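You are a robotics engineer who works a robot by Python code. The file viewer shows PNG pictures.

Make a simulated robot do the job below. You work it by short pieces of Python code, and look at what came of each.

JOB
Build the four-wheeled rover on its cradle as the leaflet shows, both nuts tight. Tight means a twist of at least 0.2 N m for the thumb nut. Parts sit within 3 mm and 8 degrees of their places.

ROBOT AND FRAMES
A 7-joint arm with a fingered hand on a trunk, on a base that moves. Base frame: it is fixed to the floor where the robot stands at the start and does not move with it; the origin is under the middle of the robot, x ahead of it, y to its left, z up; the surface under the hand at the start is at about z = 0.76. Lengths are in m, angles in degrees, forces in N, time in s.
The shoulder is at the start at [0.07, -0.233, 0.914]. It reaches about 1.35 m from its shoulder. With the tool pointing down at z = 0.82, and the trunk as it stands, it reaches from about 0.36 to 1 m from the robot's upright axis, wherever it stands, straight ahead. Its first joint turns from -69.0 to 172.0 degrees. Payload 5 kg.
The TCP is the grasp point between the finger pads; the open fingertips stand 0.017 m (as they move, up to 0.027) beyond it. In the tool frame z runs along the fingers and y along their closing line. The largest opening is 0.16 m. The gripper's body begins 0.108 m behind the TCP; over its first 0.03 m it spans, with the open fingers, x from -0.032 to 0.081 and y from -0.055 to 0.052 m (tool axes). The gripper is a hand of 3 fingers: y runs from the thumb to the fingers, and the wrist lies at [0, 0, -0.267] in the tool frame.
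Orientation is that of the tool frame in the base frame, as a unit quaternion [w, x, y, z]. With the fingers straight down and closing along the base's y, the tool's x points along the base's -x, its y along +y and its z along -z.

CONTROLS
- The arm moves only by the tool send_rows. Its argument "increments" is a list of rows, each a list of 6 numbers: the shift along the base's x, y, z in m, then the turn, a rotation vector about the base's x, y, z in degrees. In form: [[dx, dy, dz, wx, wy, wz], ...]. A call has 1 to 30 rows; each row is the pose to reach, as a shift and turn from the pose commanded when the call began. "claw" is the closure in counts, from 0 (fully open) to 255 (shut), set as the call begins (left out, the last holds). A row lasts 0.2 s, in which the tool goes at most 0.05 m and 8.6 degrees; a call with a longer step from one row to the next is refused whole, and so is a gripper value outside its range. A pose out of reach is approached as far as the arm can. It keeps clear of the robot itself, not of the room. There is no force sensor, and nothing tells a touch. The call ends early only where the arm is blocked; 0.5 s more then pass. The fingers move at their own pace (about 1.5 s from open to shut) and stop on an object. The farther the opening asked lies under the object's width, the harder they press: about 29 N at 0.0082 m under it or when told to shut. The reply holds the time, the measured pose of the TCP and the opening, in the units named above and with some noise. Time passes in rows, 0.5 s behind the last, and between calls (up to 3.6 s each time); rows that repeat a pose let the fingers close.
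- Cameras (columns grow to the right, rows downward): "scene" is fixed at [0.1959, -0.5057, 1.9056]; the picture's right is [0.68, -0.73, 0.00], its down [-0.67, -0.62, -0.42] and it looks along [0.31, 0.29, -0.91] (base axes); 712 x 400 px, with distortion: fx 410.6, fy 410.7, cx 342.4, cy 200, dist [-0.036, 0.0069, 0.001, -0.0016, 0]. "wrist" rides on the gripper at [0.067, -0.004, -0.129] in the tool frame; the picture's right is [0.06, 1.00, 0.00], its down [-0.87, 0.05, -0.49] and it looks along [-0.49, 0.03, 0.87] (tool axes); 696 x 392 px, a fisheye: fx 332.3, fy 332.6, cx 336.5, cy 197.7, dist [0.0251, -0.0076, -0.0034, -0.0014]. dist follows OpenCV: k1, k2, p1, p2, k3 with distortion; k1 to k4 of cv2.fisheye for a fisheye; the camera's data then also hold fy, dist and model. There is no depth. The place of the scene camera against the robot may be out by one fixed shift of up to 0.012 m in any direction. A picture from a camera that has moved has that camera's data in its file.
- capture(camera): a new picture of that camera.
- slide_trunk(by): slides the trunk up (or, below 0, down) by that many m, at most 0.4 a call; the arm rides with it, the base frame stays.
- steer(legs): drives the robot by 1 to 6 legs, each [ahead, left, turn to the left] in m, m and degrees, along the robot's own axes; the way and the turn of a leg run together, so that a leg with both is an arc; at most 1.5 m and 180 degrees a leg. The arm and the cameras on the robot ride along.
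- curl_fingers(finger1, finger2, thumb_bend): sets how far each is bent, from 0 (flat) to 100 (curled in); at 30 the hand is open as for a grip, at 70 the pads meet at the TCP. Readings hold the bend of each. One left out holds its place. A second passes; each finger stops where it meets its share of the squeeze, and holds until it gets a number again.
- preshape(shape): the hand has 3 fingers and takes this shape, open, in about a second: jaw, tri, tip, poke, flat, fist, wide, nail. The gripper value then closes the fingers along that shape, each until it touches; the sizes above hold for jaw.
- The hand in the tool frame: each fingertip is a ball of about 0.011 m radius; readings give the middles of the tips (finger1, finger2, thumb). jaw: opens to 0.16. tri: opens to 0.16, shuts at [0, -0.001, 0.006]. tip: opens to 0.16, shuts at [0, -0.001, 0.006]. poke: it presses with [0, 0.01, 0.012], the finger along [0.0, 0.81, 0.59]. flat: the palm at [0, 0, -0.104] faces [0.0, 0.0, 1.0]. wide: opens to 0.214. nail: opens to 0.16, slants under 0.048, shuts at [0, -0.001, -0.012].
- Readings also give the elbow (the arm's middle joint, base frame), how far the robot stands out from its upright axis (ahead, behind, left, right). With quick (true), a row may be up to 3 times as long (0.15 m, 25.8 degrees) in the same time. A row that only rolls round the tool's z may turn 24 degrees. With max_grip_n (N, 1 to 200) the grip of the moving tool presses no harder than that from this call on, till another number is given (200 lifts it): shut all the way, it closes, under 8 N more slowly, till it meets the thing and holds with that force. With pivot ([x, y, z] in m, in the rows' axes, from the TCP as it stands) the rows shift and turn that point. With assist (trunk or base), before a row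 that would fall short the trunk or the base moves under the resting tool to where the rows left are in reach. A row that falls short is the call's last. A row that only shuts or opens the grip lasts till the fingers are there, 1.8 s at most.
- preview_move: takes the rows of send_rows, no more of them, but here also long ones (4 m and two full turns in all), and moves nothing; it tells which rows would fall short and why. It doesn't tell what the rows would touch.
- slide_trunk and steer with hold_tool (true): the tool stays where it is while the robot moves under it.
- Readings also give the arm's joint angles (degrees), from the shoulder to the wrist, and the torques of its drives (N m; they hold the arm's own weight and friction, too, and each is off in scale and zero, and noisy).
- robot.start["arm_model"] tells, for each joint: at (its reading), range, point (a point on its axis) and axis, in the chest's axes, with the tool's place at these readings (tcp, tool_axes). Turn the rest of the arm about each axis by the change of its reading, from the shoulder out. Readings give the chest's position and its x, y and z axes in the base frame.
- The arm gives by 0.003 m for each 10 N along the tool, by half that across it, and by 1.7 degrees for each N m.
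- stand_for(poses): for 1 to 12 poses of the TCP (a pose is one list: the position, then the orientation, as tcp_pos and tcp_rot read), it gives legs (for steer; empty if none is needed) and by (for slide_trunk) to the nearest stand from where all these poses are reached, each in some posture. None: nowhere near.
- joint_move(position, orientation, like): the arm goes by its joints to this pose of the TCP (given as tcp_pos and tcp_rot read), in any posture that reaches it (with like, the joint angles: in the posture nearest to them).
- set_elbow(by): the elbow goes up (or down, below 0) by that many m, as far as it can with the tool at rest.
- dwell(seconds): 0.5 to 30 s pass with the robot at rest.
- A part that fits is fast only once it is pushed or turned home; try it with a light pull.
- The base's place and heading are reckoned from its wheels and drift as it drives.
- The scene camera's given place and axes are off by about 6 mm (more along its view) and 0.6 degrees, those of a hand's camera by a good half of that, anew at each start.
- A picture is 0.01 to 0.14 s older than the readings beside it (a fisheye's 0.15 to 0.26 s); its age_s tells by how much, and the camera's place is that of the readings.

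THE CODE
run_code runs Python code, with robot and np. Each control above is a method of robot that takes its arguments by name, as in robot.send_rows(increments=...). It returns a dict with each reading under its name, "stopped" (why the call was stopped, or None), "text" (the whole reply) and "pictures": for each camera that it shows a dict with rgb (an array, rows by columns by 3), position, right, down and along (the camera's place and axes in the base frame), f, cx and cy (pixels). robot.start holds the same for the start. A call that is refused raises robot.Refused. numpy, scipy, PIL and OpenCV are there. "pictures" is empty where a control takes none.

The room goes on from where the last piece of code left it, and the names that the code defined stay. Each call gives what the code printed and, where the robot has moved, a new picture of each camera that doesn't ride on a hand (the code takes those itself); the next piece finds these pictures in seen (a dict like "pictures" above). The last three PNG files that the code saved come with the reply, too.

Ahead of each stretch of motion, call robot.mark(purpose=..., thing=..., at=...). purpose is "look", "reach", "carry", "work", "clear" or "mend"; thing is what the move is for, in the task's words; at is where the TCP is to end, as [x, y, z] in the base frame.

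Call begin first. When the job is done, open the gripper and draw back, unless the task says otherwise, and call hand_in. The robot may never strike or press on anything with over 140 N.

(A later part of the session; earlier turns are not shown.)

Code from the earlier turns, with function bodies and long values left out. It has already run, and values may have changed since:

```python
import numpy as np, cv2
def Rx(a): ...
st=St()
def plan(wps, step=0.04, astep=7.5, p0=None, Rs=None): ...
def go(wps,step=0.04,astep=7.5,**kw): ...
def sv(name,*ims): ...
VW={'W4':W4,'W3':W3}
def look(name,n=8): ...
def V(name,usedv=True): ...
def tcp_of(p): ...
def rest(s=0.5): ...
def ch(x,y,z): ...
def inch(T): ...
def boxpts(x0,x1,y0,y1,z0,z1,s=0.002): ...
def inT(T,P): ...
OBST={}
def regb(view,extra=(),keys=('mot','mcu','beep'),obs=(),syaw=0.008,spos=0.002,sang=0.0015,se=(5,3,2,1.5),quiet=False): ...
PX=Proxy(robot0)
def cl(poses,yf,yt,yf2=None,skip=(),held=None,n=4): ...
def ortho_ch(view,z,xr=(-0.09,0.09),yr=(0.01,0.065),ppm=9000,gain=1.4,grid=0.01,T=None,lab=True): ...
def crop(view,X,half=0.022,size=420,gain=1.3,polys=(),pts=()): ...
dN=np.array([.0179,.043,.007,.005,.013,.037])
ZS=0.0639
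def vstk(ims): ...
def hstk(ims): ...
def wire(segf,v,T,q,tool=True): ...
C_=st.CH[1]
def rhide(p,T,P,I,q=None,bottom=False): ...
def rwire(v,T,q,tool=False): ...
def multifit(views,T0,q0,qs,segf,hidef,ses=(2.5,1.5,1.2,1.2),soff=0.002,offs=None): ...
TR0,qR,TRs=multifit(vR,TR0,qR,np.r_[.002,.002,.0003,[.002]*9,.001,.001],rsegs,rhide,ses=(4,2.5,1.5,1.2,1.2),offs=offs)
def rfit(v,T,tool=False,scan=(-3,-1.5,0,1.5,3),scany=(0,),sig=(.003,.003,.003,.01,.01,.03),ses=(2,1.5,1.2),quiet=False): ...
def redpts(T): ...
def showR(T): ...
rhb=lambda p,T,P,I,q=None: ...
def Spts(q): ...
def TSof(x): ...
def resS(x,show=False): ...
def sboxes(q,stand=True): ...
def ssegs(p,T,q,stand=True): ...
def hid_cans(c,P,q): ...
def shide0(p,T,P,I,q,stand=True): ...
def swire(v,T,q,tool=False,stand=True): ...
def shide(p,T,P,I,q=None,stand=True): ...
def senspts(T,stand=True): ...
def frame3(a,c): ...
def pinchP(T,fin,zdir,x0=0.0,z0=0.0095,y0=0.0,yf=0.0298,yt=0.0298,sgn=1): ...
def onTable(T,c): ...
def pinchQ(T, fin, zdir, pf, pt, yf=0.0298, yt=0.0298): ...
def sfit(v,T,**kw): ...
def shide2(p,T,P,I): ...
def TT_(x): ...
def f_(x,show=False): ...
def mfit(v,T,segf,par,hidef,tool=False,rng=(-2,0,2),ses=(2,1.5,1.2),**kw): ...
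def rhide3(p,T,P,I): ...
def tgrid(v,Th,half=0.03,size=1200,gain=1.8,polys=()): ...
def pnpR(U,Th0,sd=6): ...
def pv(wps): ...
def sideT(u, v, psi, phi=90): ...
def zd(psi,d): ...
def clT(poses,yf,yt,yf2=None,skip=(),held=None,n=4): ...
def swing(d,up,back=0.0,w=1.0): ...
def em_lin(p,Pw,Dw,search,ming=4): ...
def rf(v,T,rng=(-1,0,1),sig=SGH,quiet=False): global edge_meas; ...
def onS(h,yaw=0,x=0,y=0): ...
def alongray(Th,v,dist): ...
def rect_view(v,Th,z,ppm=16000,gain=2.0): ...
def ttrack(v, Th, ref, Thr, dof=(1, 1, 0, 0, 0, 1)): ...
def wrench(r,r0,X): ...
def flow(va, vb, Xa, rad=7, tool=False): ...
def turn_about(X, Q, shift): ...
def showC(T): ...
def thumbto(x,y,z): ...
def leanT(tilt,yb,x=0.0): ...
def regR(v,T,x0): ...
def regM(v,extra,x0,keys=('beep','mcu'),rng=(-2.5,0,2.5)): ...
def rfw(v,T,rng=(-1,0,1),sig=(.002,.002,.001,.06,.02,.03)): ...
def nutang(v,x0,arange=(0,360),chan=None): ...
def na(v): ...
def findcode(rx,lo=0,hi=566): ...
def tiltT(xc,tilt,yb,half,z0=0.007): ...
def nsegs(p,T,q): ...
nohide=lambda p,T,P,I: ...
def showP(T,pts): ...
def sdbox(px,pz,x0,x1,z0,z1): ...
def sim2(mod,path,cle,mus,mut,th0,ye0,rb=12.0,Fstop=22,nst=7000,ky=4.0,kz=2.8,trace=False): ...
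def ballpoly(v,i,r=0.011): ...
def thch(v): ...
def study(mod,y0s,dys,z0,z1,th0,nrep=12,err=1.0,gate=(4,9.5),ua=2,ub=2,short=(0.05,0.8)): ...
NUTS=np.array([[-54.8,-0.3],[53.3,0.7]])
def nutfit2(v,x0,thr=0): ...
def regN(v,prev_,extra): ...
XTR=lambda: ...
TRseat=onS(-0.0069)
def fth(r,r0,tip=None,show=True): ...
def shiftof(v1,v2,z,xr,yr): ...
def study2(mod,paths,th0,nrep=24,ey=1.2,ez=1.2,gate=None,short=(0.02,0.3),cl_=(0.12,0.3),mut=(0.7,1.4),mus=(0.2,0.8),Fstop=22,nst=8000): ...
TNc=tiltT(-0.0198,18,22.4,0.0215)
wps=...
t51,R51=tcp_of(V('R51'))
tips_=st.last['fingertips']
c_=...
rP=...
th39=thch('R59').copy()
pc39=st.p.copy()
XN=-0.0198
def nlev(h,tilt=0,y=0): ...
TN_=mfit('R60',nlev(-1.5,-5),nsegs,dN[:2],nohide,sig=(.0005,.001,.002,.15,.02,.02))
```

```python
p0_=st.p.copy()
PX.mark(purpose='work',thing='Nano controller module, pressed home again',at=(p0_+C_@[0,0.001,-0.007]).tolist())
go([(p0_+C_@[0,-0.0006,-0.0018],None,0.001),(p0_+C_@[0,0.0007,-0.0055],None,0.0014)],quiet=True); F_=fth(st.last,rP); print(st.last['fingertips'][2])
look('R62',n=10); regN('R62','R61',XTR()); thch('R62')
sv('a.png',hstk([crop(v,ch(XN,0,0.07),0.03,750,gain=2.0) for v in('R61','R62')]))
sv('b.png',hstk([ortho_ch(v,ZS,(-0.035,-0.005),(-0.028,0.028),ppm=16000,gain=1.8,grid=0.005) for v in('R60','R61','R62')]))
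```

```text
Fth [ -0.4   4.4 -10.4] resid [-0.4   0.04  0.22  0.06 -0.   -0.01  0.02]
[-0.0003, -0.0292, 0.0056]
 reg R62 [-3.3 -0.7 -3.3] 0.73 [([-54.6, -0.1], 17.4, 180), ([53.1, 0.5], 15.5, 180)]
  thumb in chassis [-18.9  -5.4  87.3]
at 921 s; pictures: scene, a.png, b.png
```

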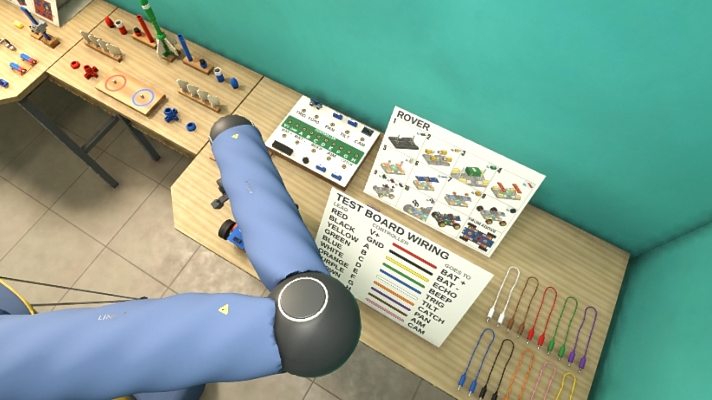

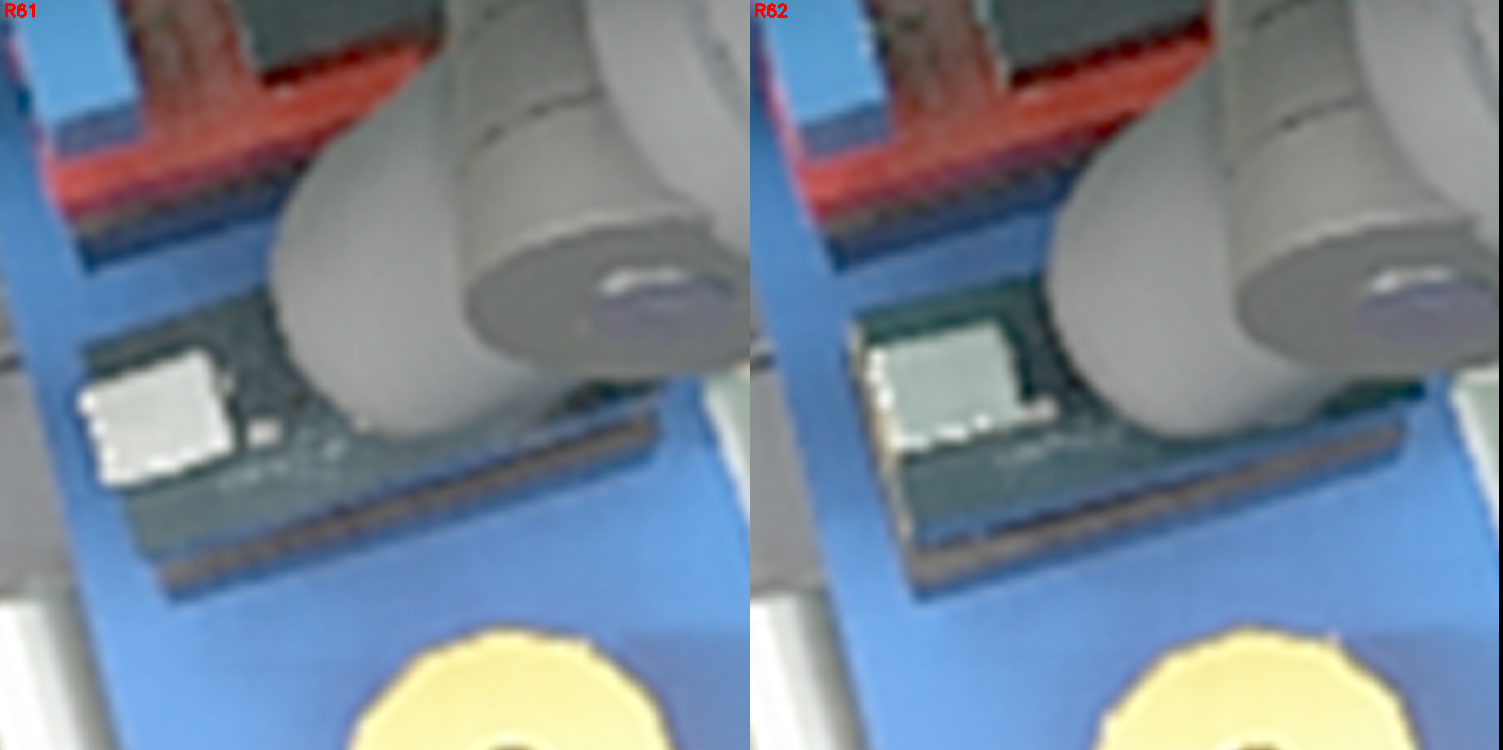

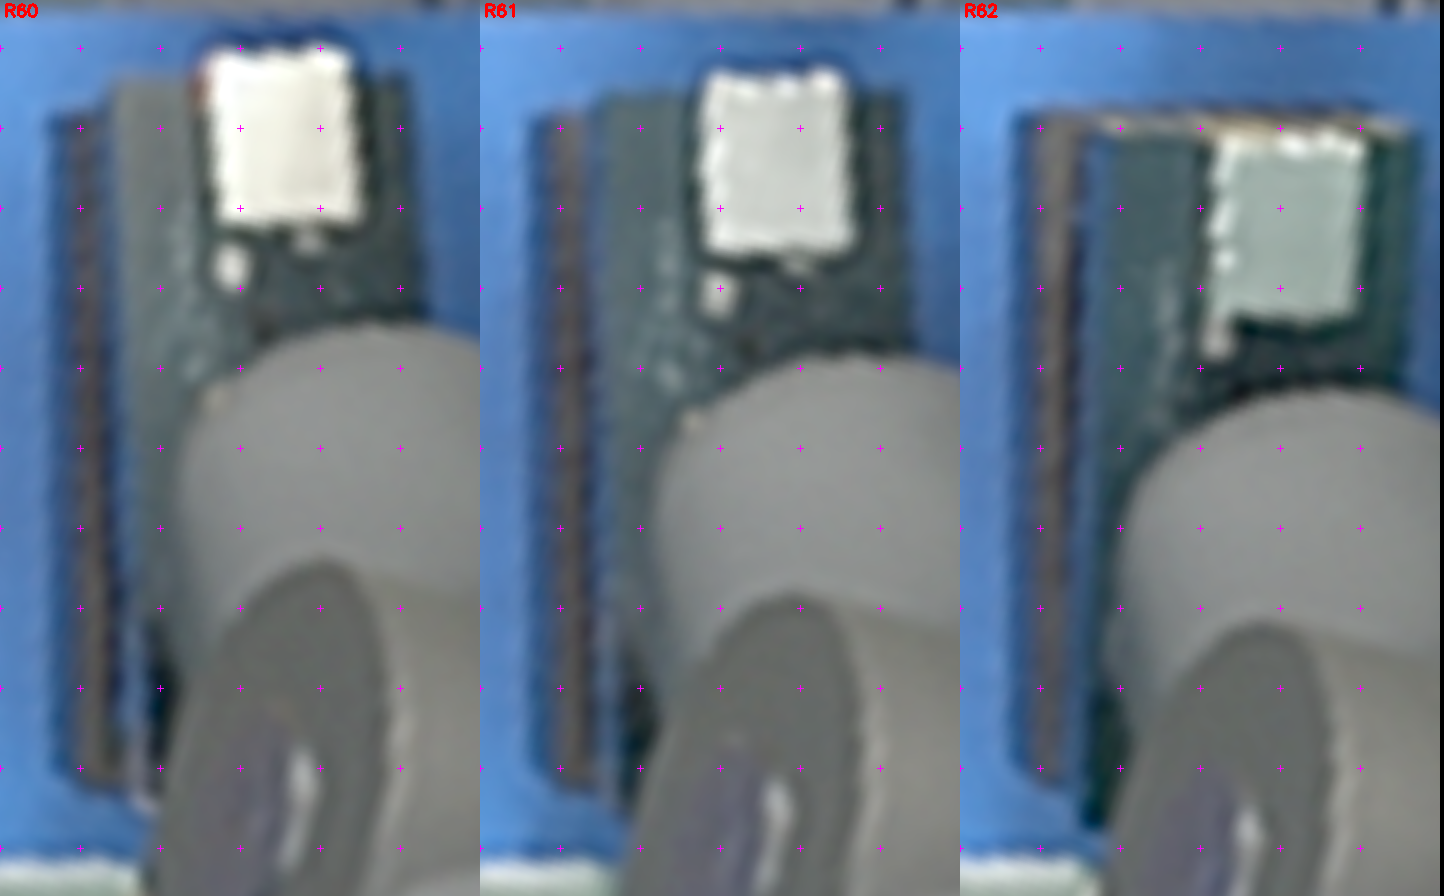

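```python
PX.mark(purpose='mend',thing='Nano controller module, levelled',at=(p0_+C_@[0,0.0,0.0005]).tolist())
go([(p0_+C_@[0,0.0,0.0005],None,0.002)],quiet=True); F_=fth(st.last,rP); print(st.last['fingertips'][2])
look('R63',n=8); regN('R63','R61',XTR()); thch('R63')
sv('a.png',hstk([crop(v,ch(XN,0,0.07),0.03,750,gain=2.0) for v in('R61','R63')]))
sv('b.png',hstk([ortho_ch(v,ZS,(-0.035,-0.005),(-0.028,0.028),ppm=16000,gain=1.8,grid=0.005) for v in('R61','R62','R63')]))
```

```text
Fth [-0.  -0.2  0.4] resid [-0.67  0.77  0.39  0.21  0.   -0.01 -0.03]
[0.0002, -0.0297, 0.0063]
 reg R63 [-3.8 -2.1 -4.4] 1.3 [([-53.9, 2.3], 17.6, 180), ([54.0, 3.9], 15.9, 180)]
  thumb in chassis [-19.3  -5.2  87.8]
at 922 s; pictures: scene, a.png, b.png
```

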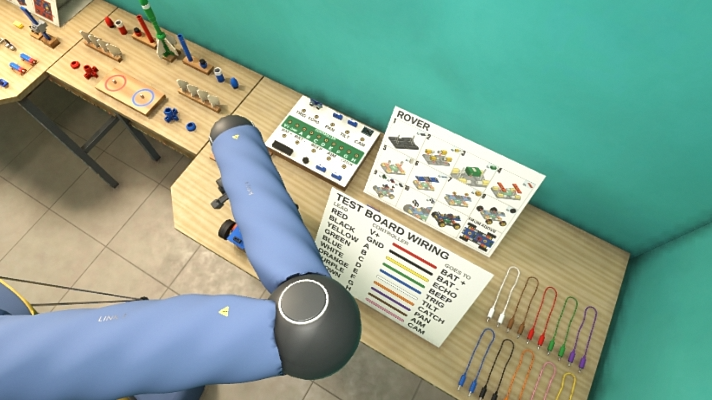

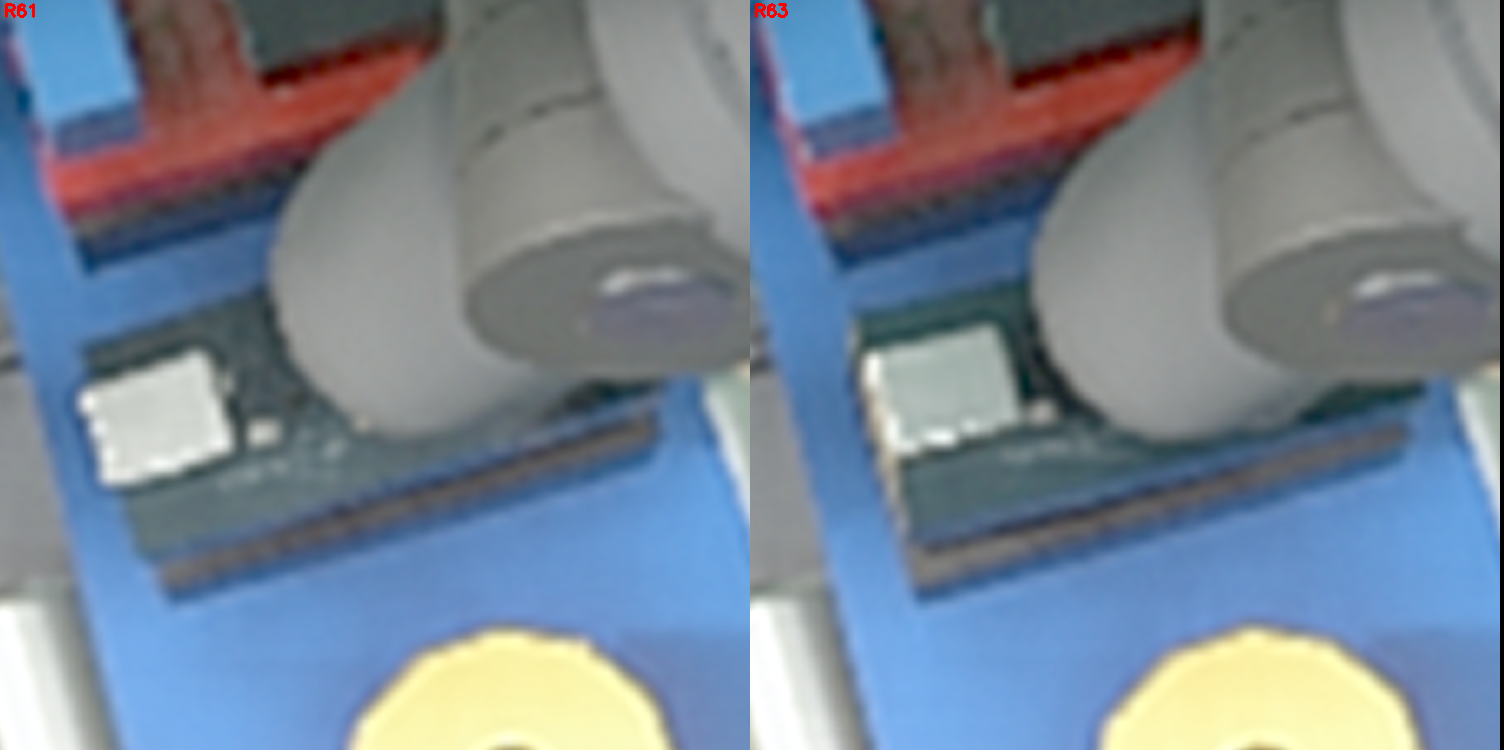

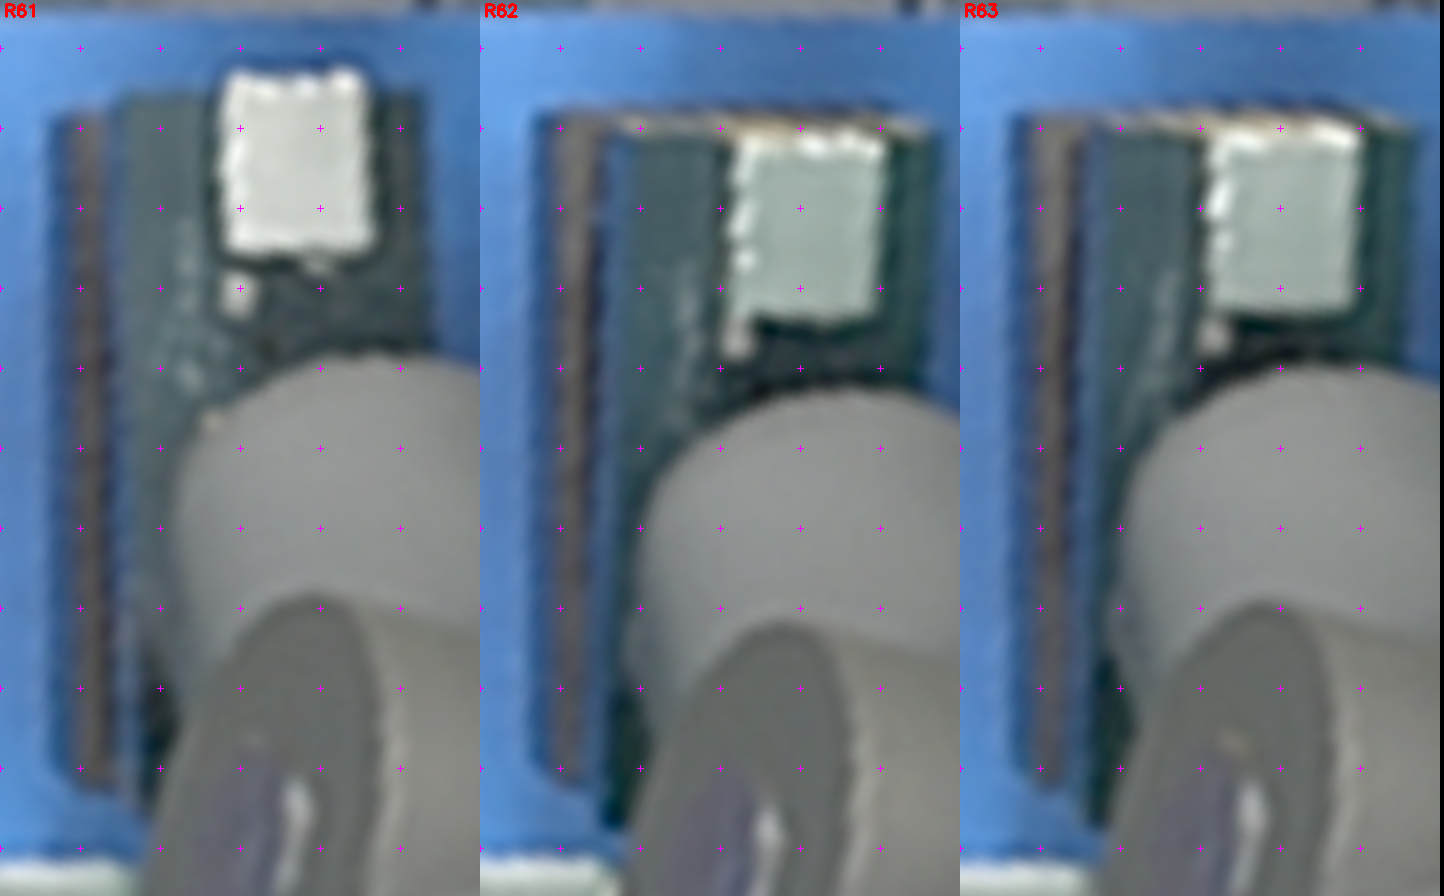

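```python
def regN(v,prev_,extra):
    best=None
    for a,b in((0,0),(0,2.5),(0,-2.5),(2,0),(-2,0)):
        x=st.rx[prev_].copy(); x[:3]+=C_@[a/1000,b/1000,0]; regb(v,extra,keys=('beep','mcu'),x0=x,se=(3,2,1.5,1.2),quiet=True)
        if best is None or len(st.regpts)>best[0]*1.03: best=(len(st.regpts),st.rx[v].copy(),st.dv[v].copy())
    st.rx[v],st.dv[v]=best[1],best[2]
    for it in range(3):
        A=[nutfit2(v,n_) for n_ in NUTS]; d=[n_-a[0] for a,n_ in zip(A,NUTS) if a is not None and a[3]>55]
        if d: e=np.r_[np.mean(d,0),0]/1000; st.dv[v][:3]+=C_@e; st.rx[v][:3]+=C_@e
    print(' reg',v,np.round(C_.T@st.rx[v][:3]*1000,1),round(np.degrees(st.rx[v][6]),2),[None if a is None else (np.round(a[0],1).tolist(),round(float(a[2]),1),a[3]) for a in A])
regN('R63','R61',XTR()); thch('R63')
TNc=nlev(-3.4,9,0.8); OBST['nano']=inT(TNc,np.r_[boxpts(-.009,.009,-.0215,.0215,.007,.012,.002),boxpts(-.004,.004,.012,.0217,.012,.016,.002)])
wps=[(thumbto(-19.6,-3,95),None,0.006),(thumbto(-19.6,8,97.5),None,0.012),(thumbto(-19.6,28.5,97.5),None,0.014),(thumbto(-19.6,28.3,94.5),None,0.003)]
t59,R59=tcp_of(V('R59')); tips_=st.last['fingertips']
c_=cl(plan([(w_[0]+t59-pc39,None,0.002) for w_ in wps[1:]],p0=wps[0][0]+t59-pc39,Rs=R59),tips_[0][1],0.0285,yf2=tips_[1][1],n=4); print(c_)
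if c_[0][1]>0.8:
    PX.mark(purpose='mend',thing='Nano controller module, raised end pushed into its slots',at=thumbto(-19.6,25,88).tolist())
    go(wps,quiet=True); fth(st.last,rP); look('R64',n=10); rP=st.last; print(rP['fingertips'])
    regN('R64','R63',XTR()); thch('R64')
    sv('a.png',hstk([crop('R64',ch(XN,0.008,0.07),0.035,750,gain=2.0,polys=pp) for pp in((),wire(nsegs,'R64',TNc,dN[:2],False)+ballpoly('R64',2,0.012))]))
```

```text
reg R63 [-3.8 -1.9 -4.1] 1.17 [([-54.8, -0.5], 17.7, 180), ([53.3, 0.9], 16.0, 180)]
  thumb in chassis [-19.4  -5.1  88.1]
[('nano', 6.0, 'thtip'), ('red', 19.7, 'thtip'), ('sock', 20.1, 'thtip'), ('nutN', 21.7, 'thtip')]
  Fth [ 0.5 -0.3  0.6] resid [ 0.48  0.81 -0.23  0.51  0.02 -0.02 -0.04]
[[0.0154, 0.0617, 0.0062], [-0.0156, 0.0712, 0.0055], [0.0002, -0.0297, 0.0063]]
 reg R64 [-4.8 -1.6 -1.8] 1.18 [([-54.7, -0.5], 17.5, 180), ([53.2, 0.9], 17.1, 180)]
  thumb in chassis [-20.1  28.8  95.4]
at 924 s; pictures: scene, a.png
```

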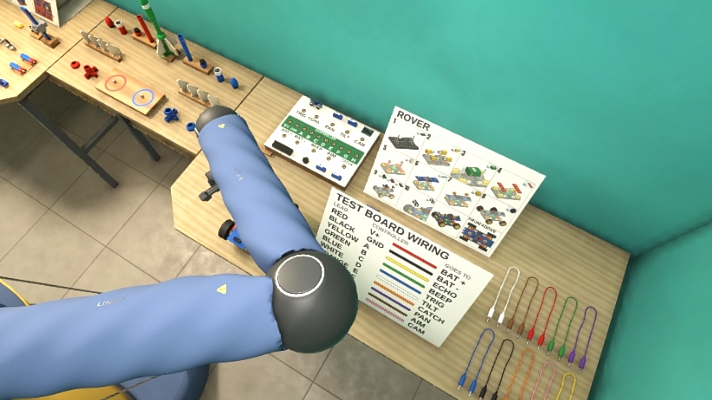

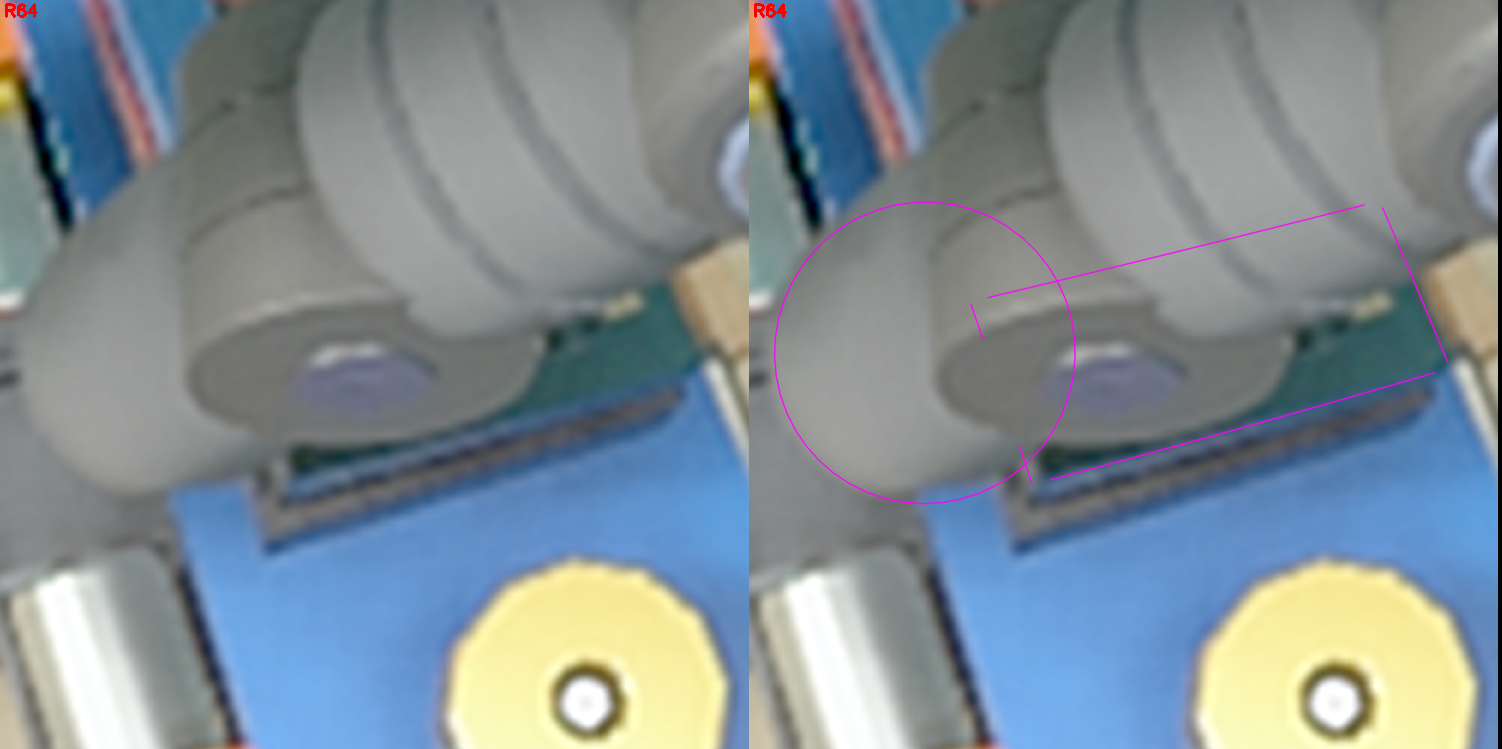

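```python
p0_=st.p.copy()
go([(p0_+C_@[0.0002,-0.0014,-0.0024],None,0.0015)],quiet=True); F_=fth(st.last,rP); print(np.round(C_.T@(np.array(st.last['tcp_pos'])-np.array(rP['tcp_pos']))*1000,1))
for k in (1,2,3):
    Fp=-F_[2]
    go([(p0_+C_@[0.0002,-0.0014-0.0009*k,-0.0024-0.0013*k],None,0.0017)],quiet=True); F_=fth(st.last,rP); print(np.round(C_.T@(np.array(st.last['tcp_pos'])-np.array(rP['tcp_pos']))*1000,1),st.last['fingertips'][2])
    if -F_[2]>10 or abs(F_[1])>7 or (Fp>3 and -F_[2]<Fp): break
look('R65',n=10); regN('R65','R64',XTR()); thch('R65')
sv('a.png',hstk([crop(v,ch(XN,0.008,0.07),0.035,750,gain=2.0) for v in('R64','R65')]))
sv('b.png',hstk([ortho_ch(v,ZS,(-0.035,-0.005),(-0.028,0.028),ppm=16000,gain=1.8,grid=0.005) for v in('R64','R65')]))
```

```text
Fth [-0.2 -0.1  0.7] resid [ 0.41 -0.22 -0.21  0.21  0.   -0.03  0.03]
[ 1.5 -1.8 -2.2]
  Fth [-0.6 -0.6  0.4] resid [ 0.56  0.69 -0.29  0.45  0.02 -0.04  0.05]
[ 1.9 -1.7 -4.5] [-0.0002, -0.0278, 0.0058]
  Fth [-0.6 -1.5 -0.5] resid [ 0.03  0.67 -0.01  0.31  0.01 -0.02  0.01]
[ 2.2 -3.4 -6.7] [-0.0003, -0.0268, 0.0062]
  Fth [-0.8 -2.1 -1.3] resid [ 0.    0.54 -0.03 -0.2   0.01  0.02  0.02]
[ 1.4 -4.2 -5.7] [0.0001, -0.0254, 0.0054]
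 reg R65 [-4.1 -1.1 -2. ] 1.17 [([-54.8, -0.4], 16.8, 180), ([53.2, 0.8], 17.2, 180)]
  thumb in chassis [-19.3  25.6  89.4]
at 926 s; pictures: scene, a.png, b.png
```

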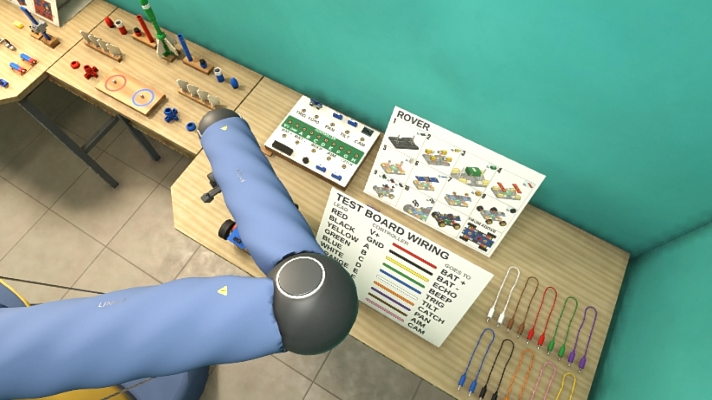

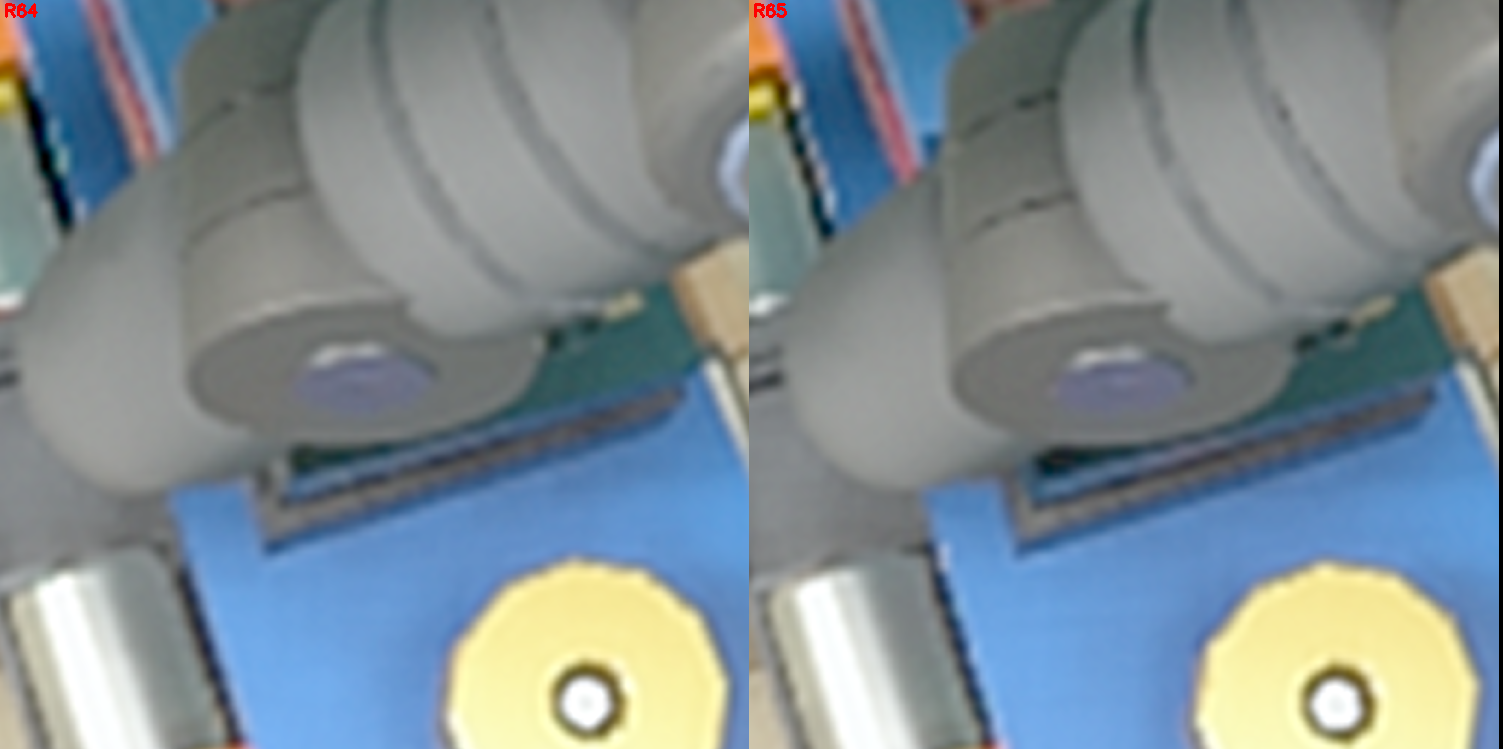

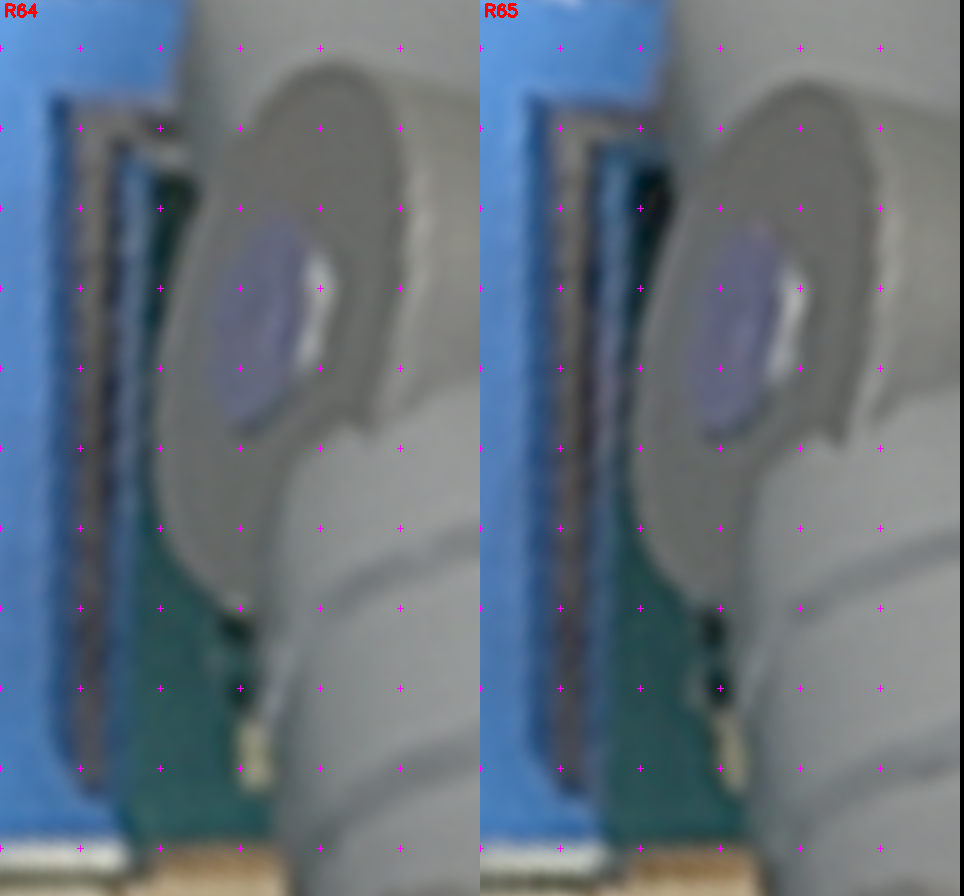

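```python
p0_=st.p.copy()
for k in (1,2,3,4):
    Fp=-F_[2]
    go([(p0_+C_@[0,-0.0009*k,-0.0014*k],None,0.0018)],quiet=True); F_=fth(st.last,rP); print(np.round(C_.T@(np.array(st.last['tcp_pos'])-np.array(rP['tcp_pos']))*1000,1),st.last['fingertips'][2])
    if -F_[2]>9.5 or abs(F_[1])>7 or (Fp>3 and -F_[2]<Fp): break
look('R66',n=10); regN('R66','R65',XTR()); thch('R66')
sv('a.png',hstk([crop(v,ch(XN,0.008,0.07),0.035,750,gain=2.0) for v in('R65','R66')]))
sv('b.png',hstk([ortho_ch(v,ZS,(-0.035,-0.005),(-0.028,0.028),ppm=16000,gain=1.8,grid=0.005) for v in('R64','R65','R66')]))
```

```text
Fth [-0.5 -3.1 -2.2] resid [-0.37  0.71  0.14 -0.53  0.01  0.04  0.02]
[ 1.4 -4.5 -5.3] [-0.0008, -0.0243, 0.0054]
  Fth [-0.9 -3.2 -3.7] resid [ 0.23 -0.22 -0.17 -0.48  0.01  0.01  0.09]
[ 1.  -5.  -7.6] [-0.0001, -0.0246, 0.005]
  Fth [-0.1 -4.1 -4. ] resid [ 0.01  0.75 -0.07 -0.46  0.02  0.04  0.01]
[ 0.3 -6.9 -9.4] [-0.0001, -0.0246, 0.005]
  Fth [-0.3 -4.9 -4.4] resid [-0.12  0.93  0.04  0.07  0.02 -0.    0.01]
[-0.4 -5.6 -9.5] [-0.0005, -0.023, 0.0045]
 reg R66 [-2.4  0.1 -2.1] 1.09 [([-54.8, -0.4], 17.7, 180), ([53.3, 0.8], 15.9, 180)]
  thumb in chassis [-19.6  23.7  85.3]
at 928 s; pictures: scene, a.png, b.png
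```

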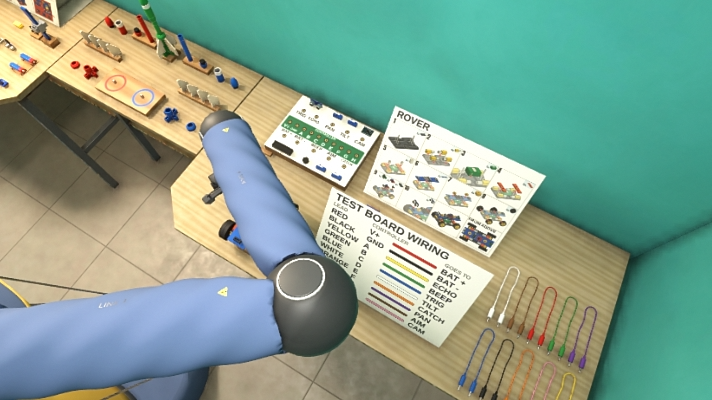

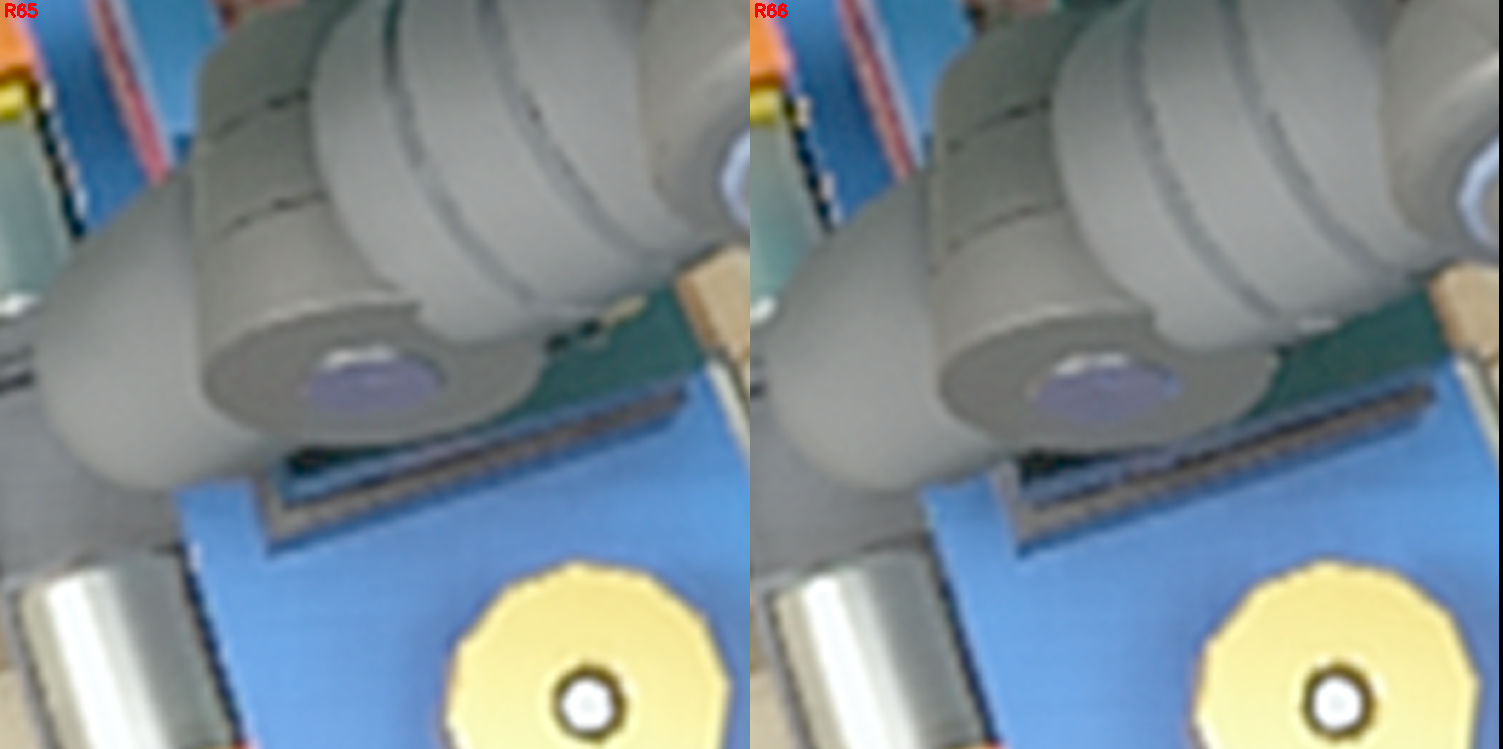

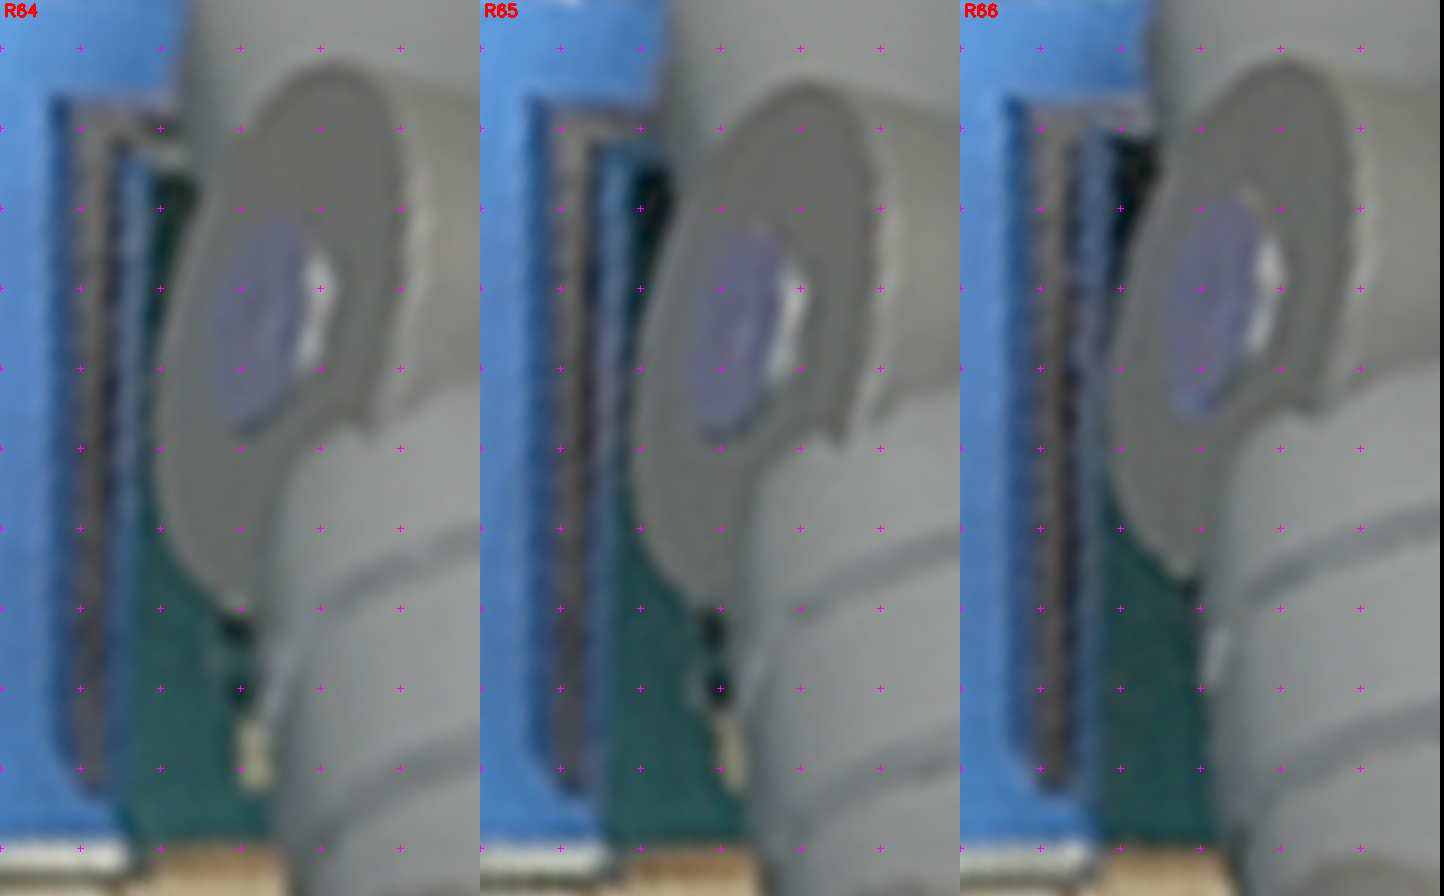

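```python
look('R67',n=24); st.dv['R67']=st.dv['R66'].copy(); st.rx['R67']=st.rx['R66'].copy()
def nbox(T):
    a,b=0.009,0.0215; P=lambda *q:inT(T,np.array(q,float))
    return [P((a,b,.012),(-a,b,.012),(-a,-b,.012),(a,-b,.012)),P((a,b,.007),(-a,b,.007),(-a,-b,.007)),P((-a,b,.007),(-a,b,.012)),P((-a,-b,.007),(-a,-b,.012))]
Xc=ch(XN-0.008,0,0.068)
ims=[crop(v,Xc,0.028,1480,gain=2.2,polys=pp)[480:1000] for v,pp in(('R64',nbox(nlev(-3.4,9,0.8))),('R67',nbox(nlev(-3.4,9,0.8))),('R67',()))]
sv('a.png',vstk(ims))
```

```text
at 928 s; pictures: a.png
```

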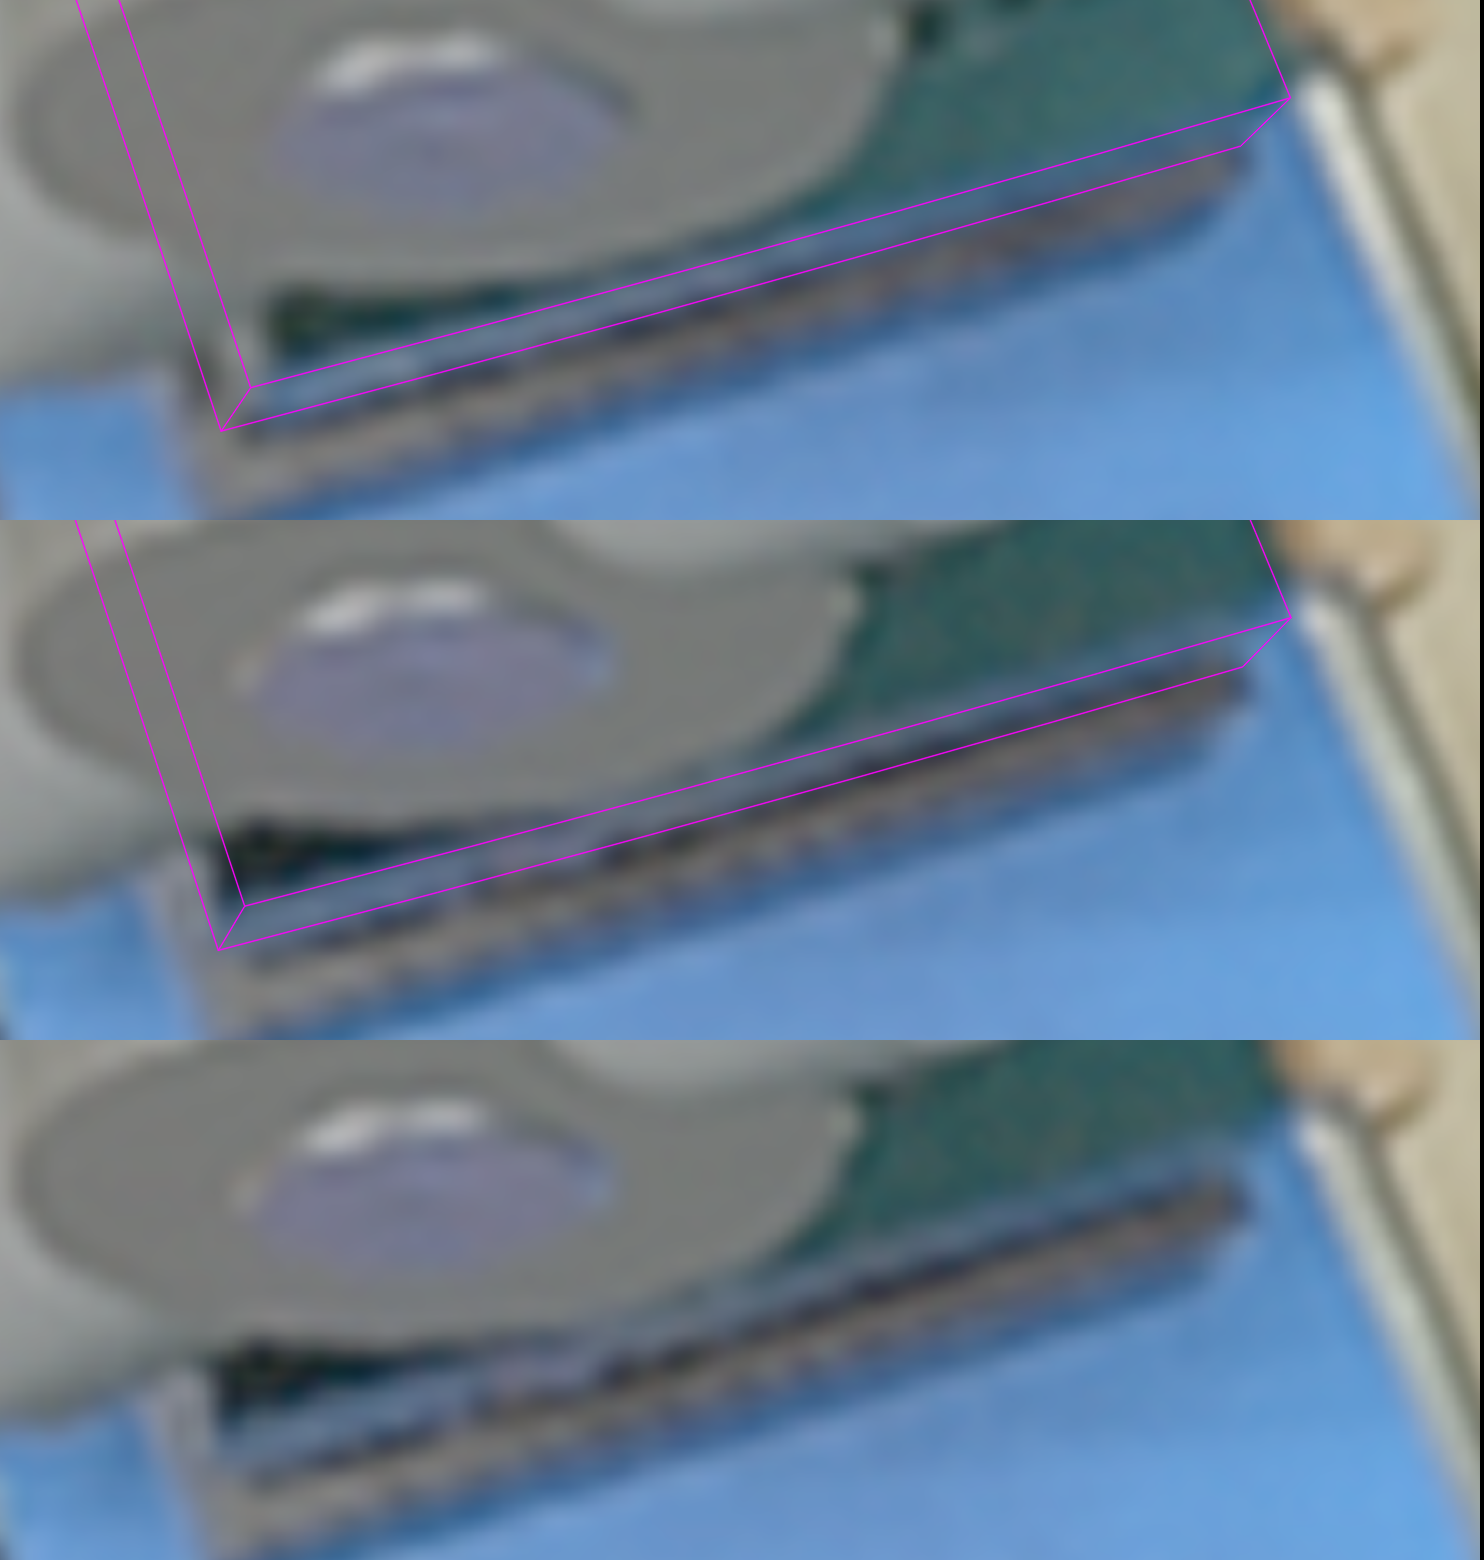

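```python
cur=th39+C_.T@(st.p-pc39)*1000; print(cur)
PX.mark(purpose='work',thing='Nano controller module, pressed home again',at=thumbto(-19.7,1.8,83).tolist())
go([(thumbto(-19.5,26,91),None,0.0056),(thumbto(-19.6,25,96),None,0.006),(thumbto(-19.7,8,95.5),None,0.018),(thumbto(-19.7,1.8,92.5),None,0.008),(thumbto(-19.7,1.8,88.0),None,0.0023)],quiet=True); rP=VW['R59']['rd']; fth(st.last,rP); print(st.last['fingertips'][2])
look('R68',n=8); regN('R68','R61',XTR()); thch('R68')
sv('a.png',hstk([crop(v,ch(XN,0,0.07),0.03,750,gain=2.0) for v in('R61','R68')]))
sv('b.png',hstk([ortho_ch(v,ZS,(-0.035,-0.005),(-0.028,0.028),ppm=16000,gain=1.8,grid=0.005) for v in('R61','R62','R68')]))
```

```text
[-19.4  20.6  82.6]
  Fth [ 0.2 -0.2 -0. ] resid [ 0.08 -0.54 -0.03  0.01 -0.01  0.   -0.02]
[0.0003, -0.0281, 0.0058]
 reg R68 [-3.   0.8 -2.1] 0.95 [([-54.8, -0.5], 17.6, 180), ([53.3, 0.9], 17.1, 180)]
  thumb in chassis [-19.5   3.4  88.5]
at 930 s; pictures: scene, a.png, b.png
```

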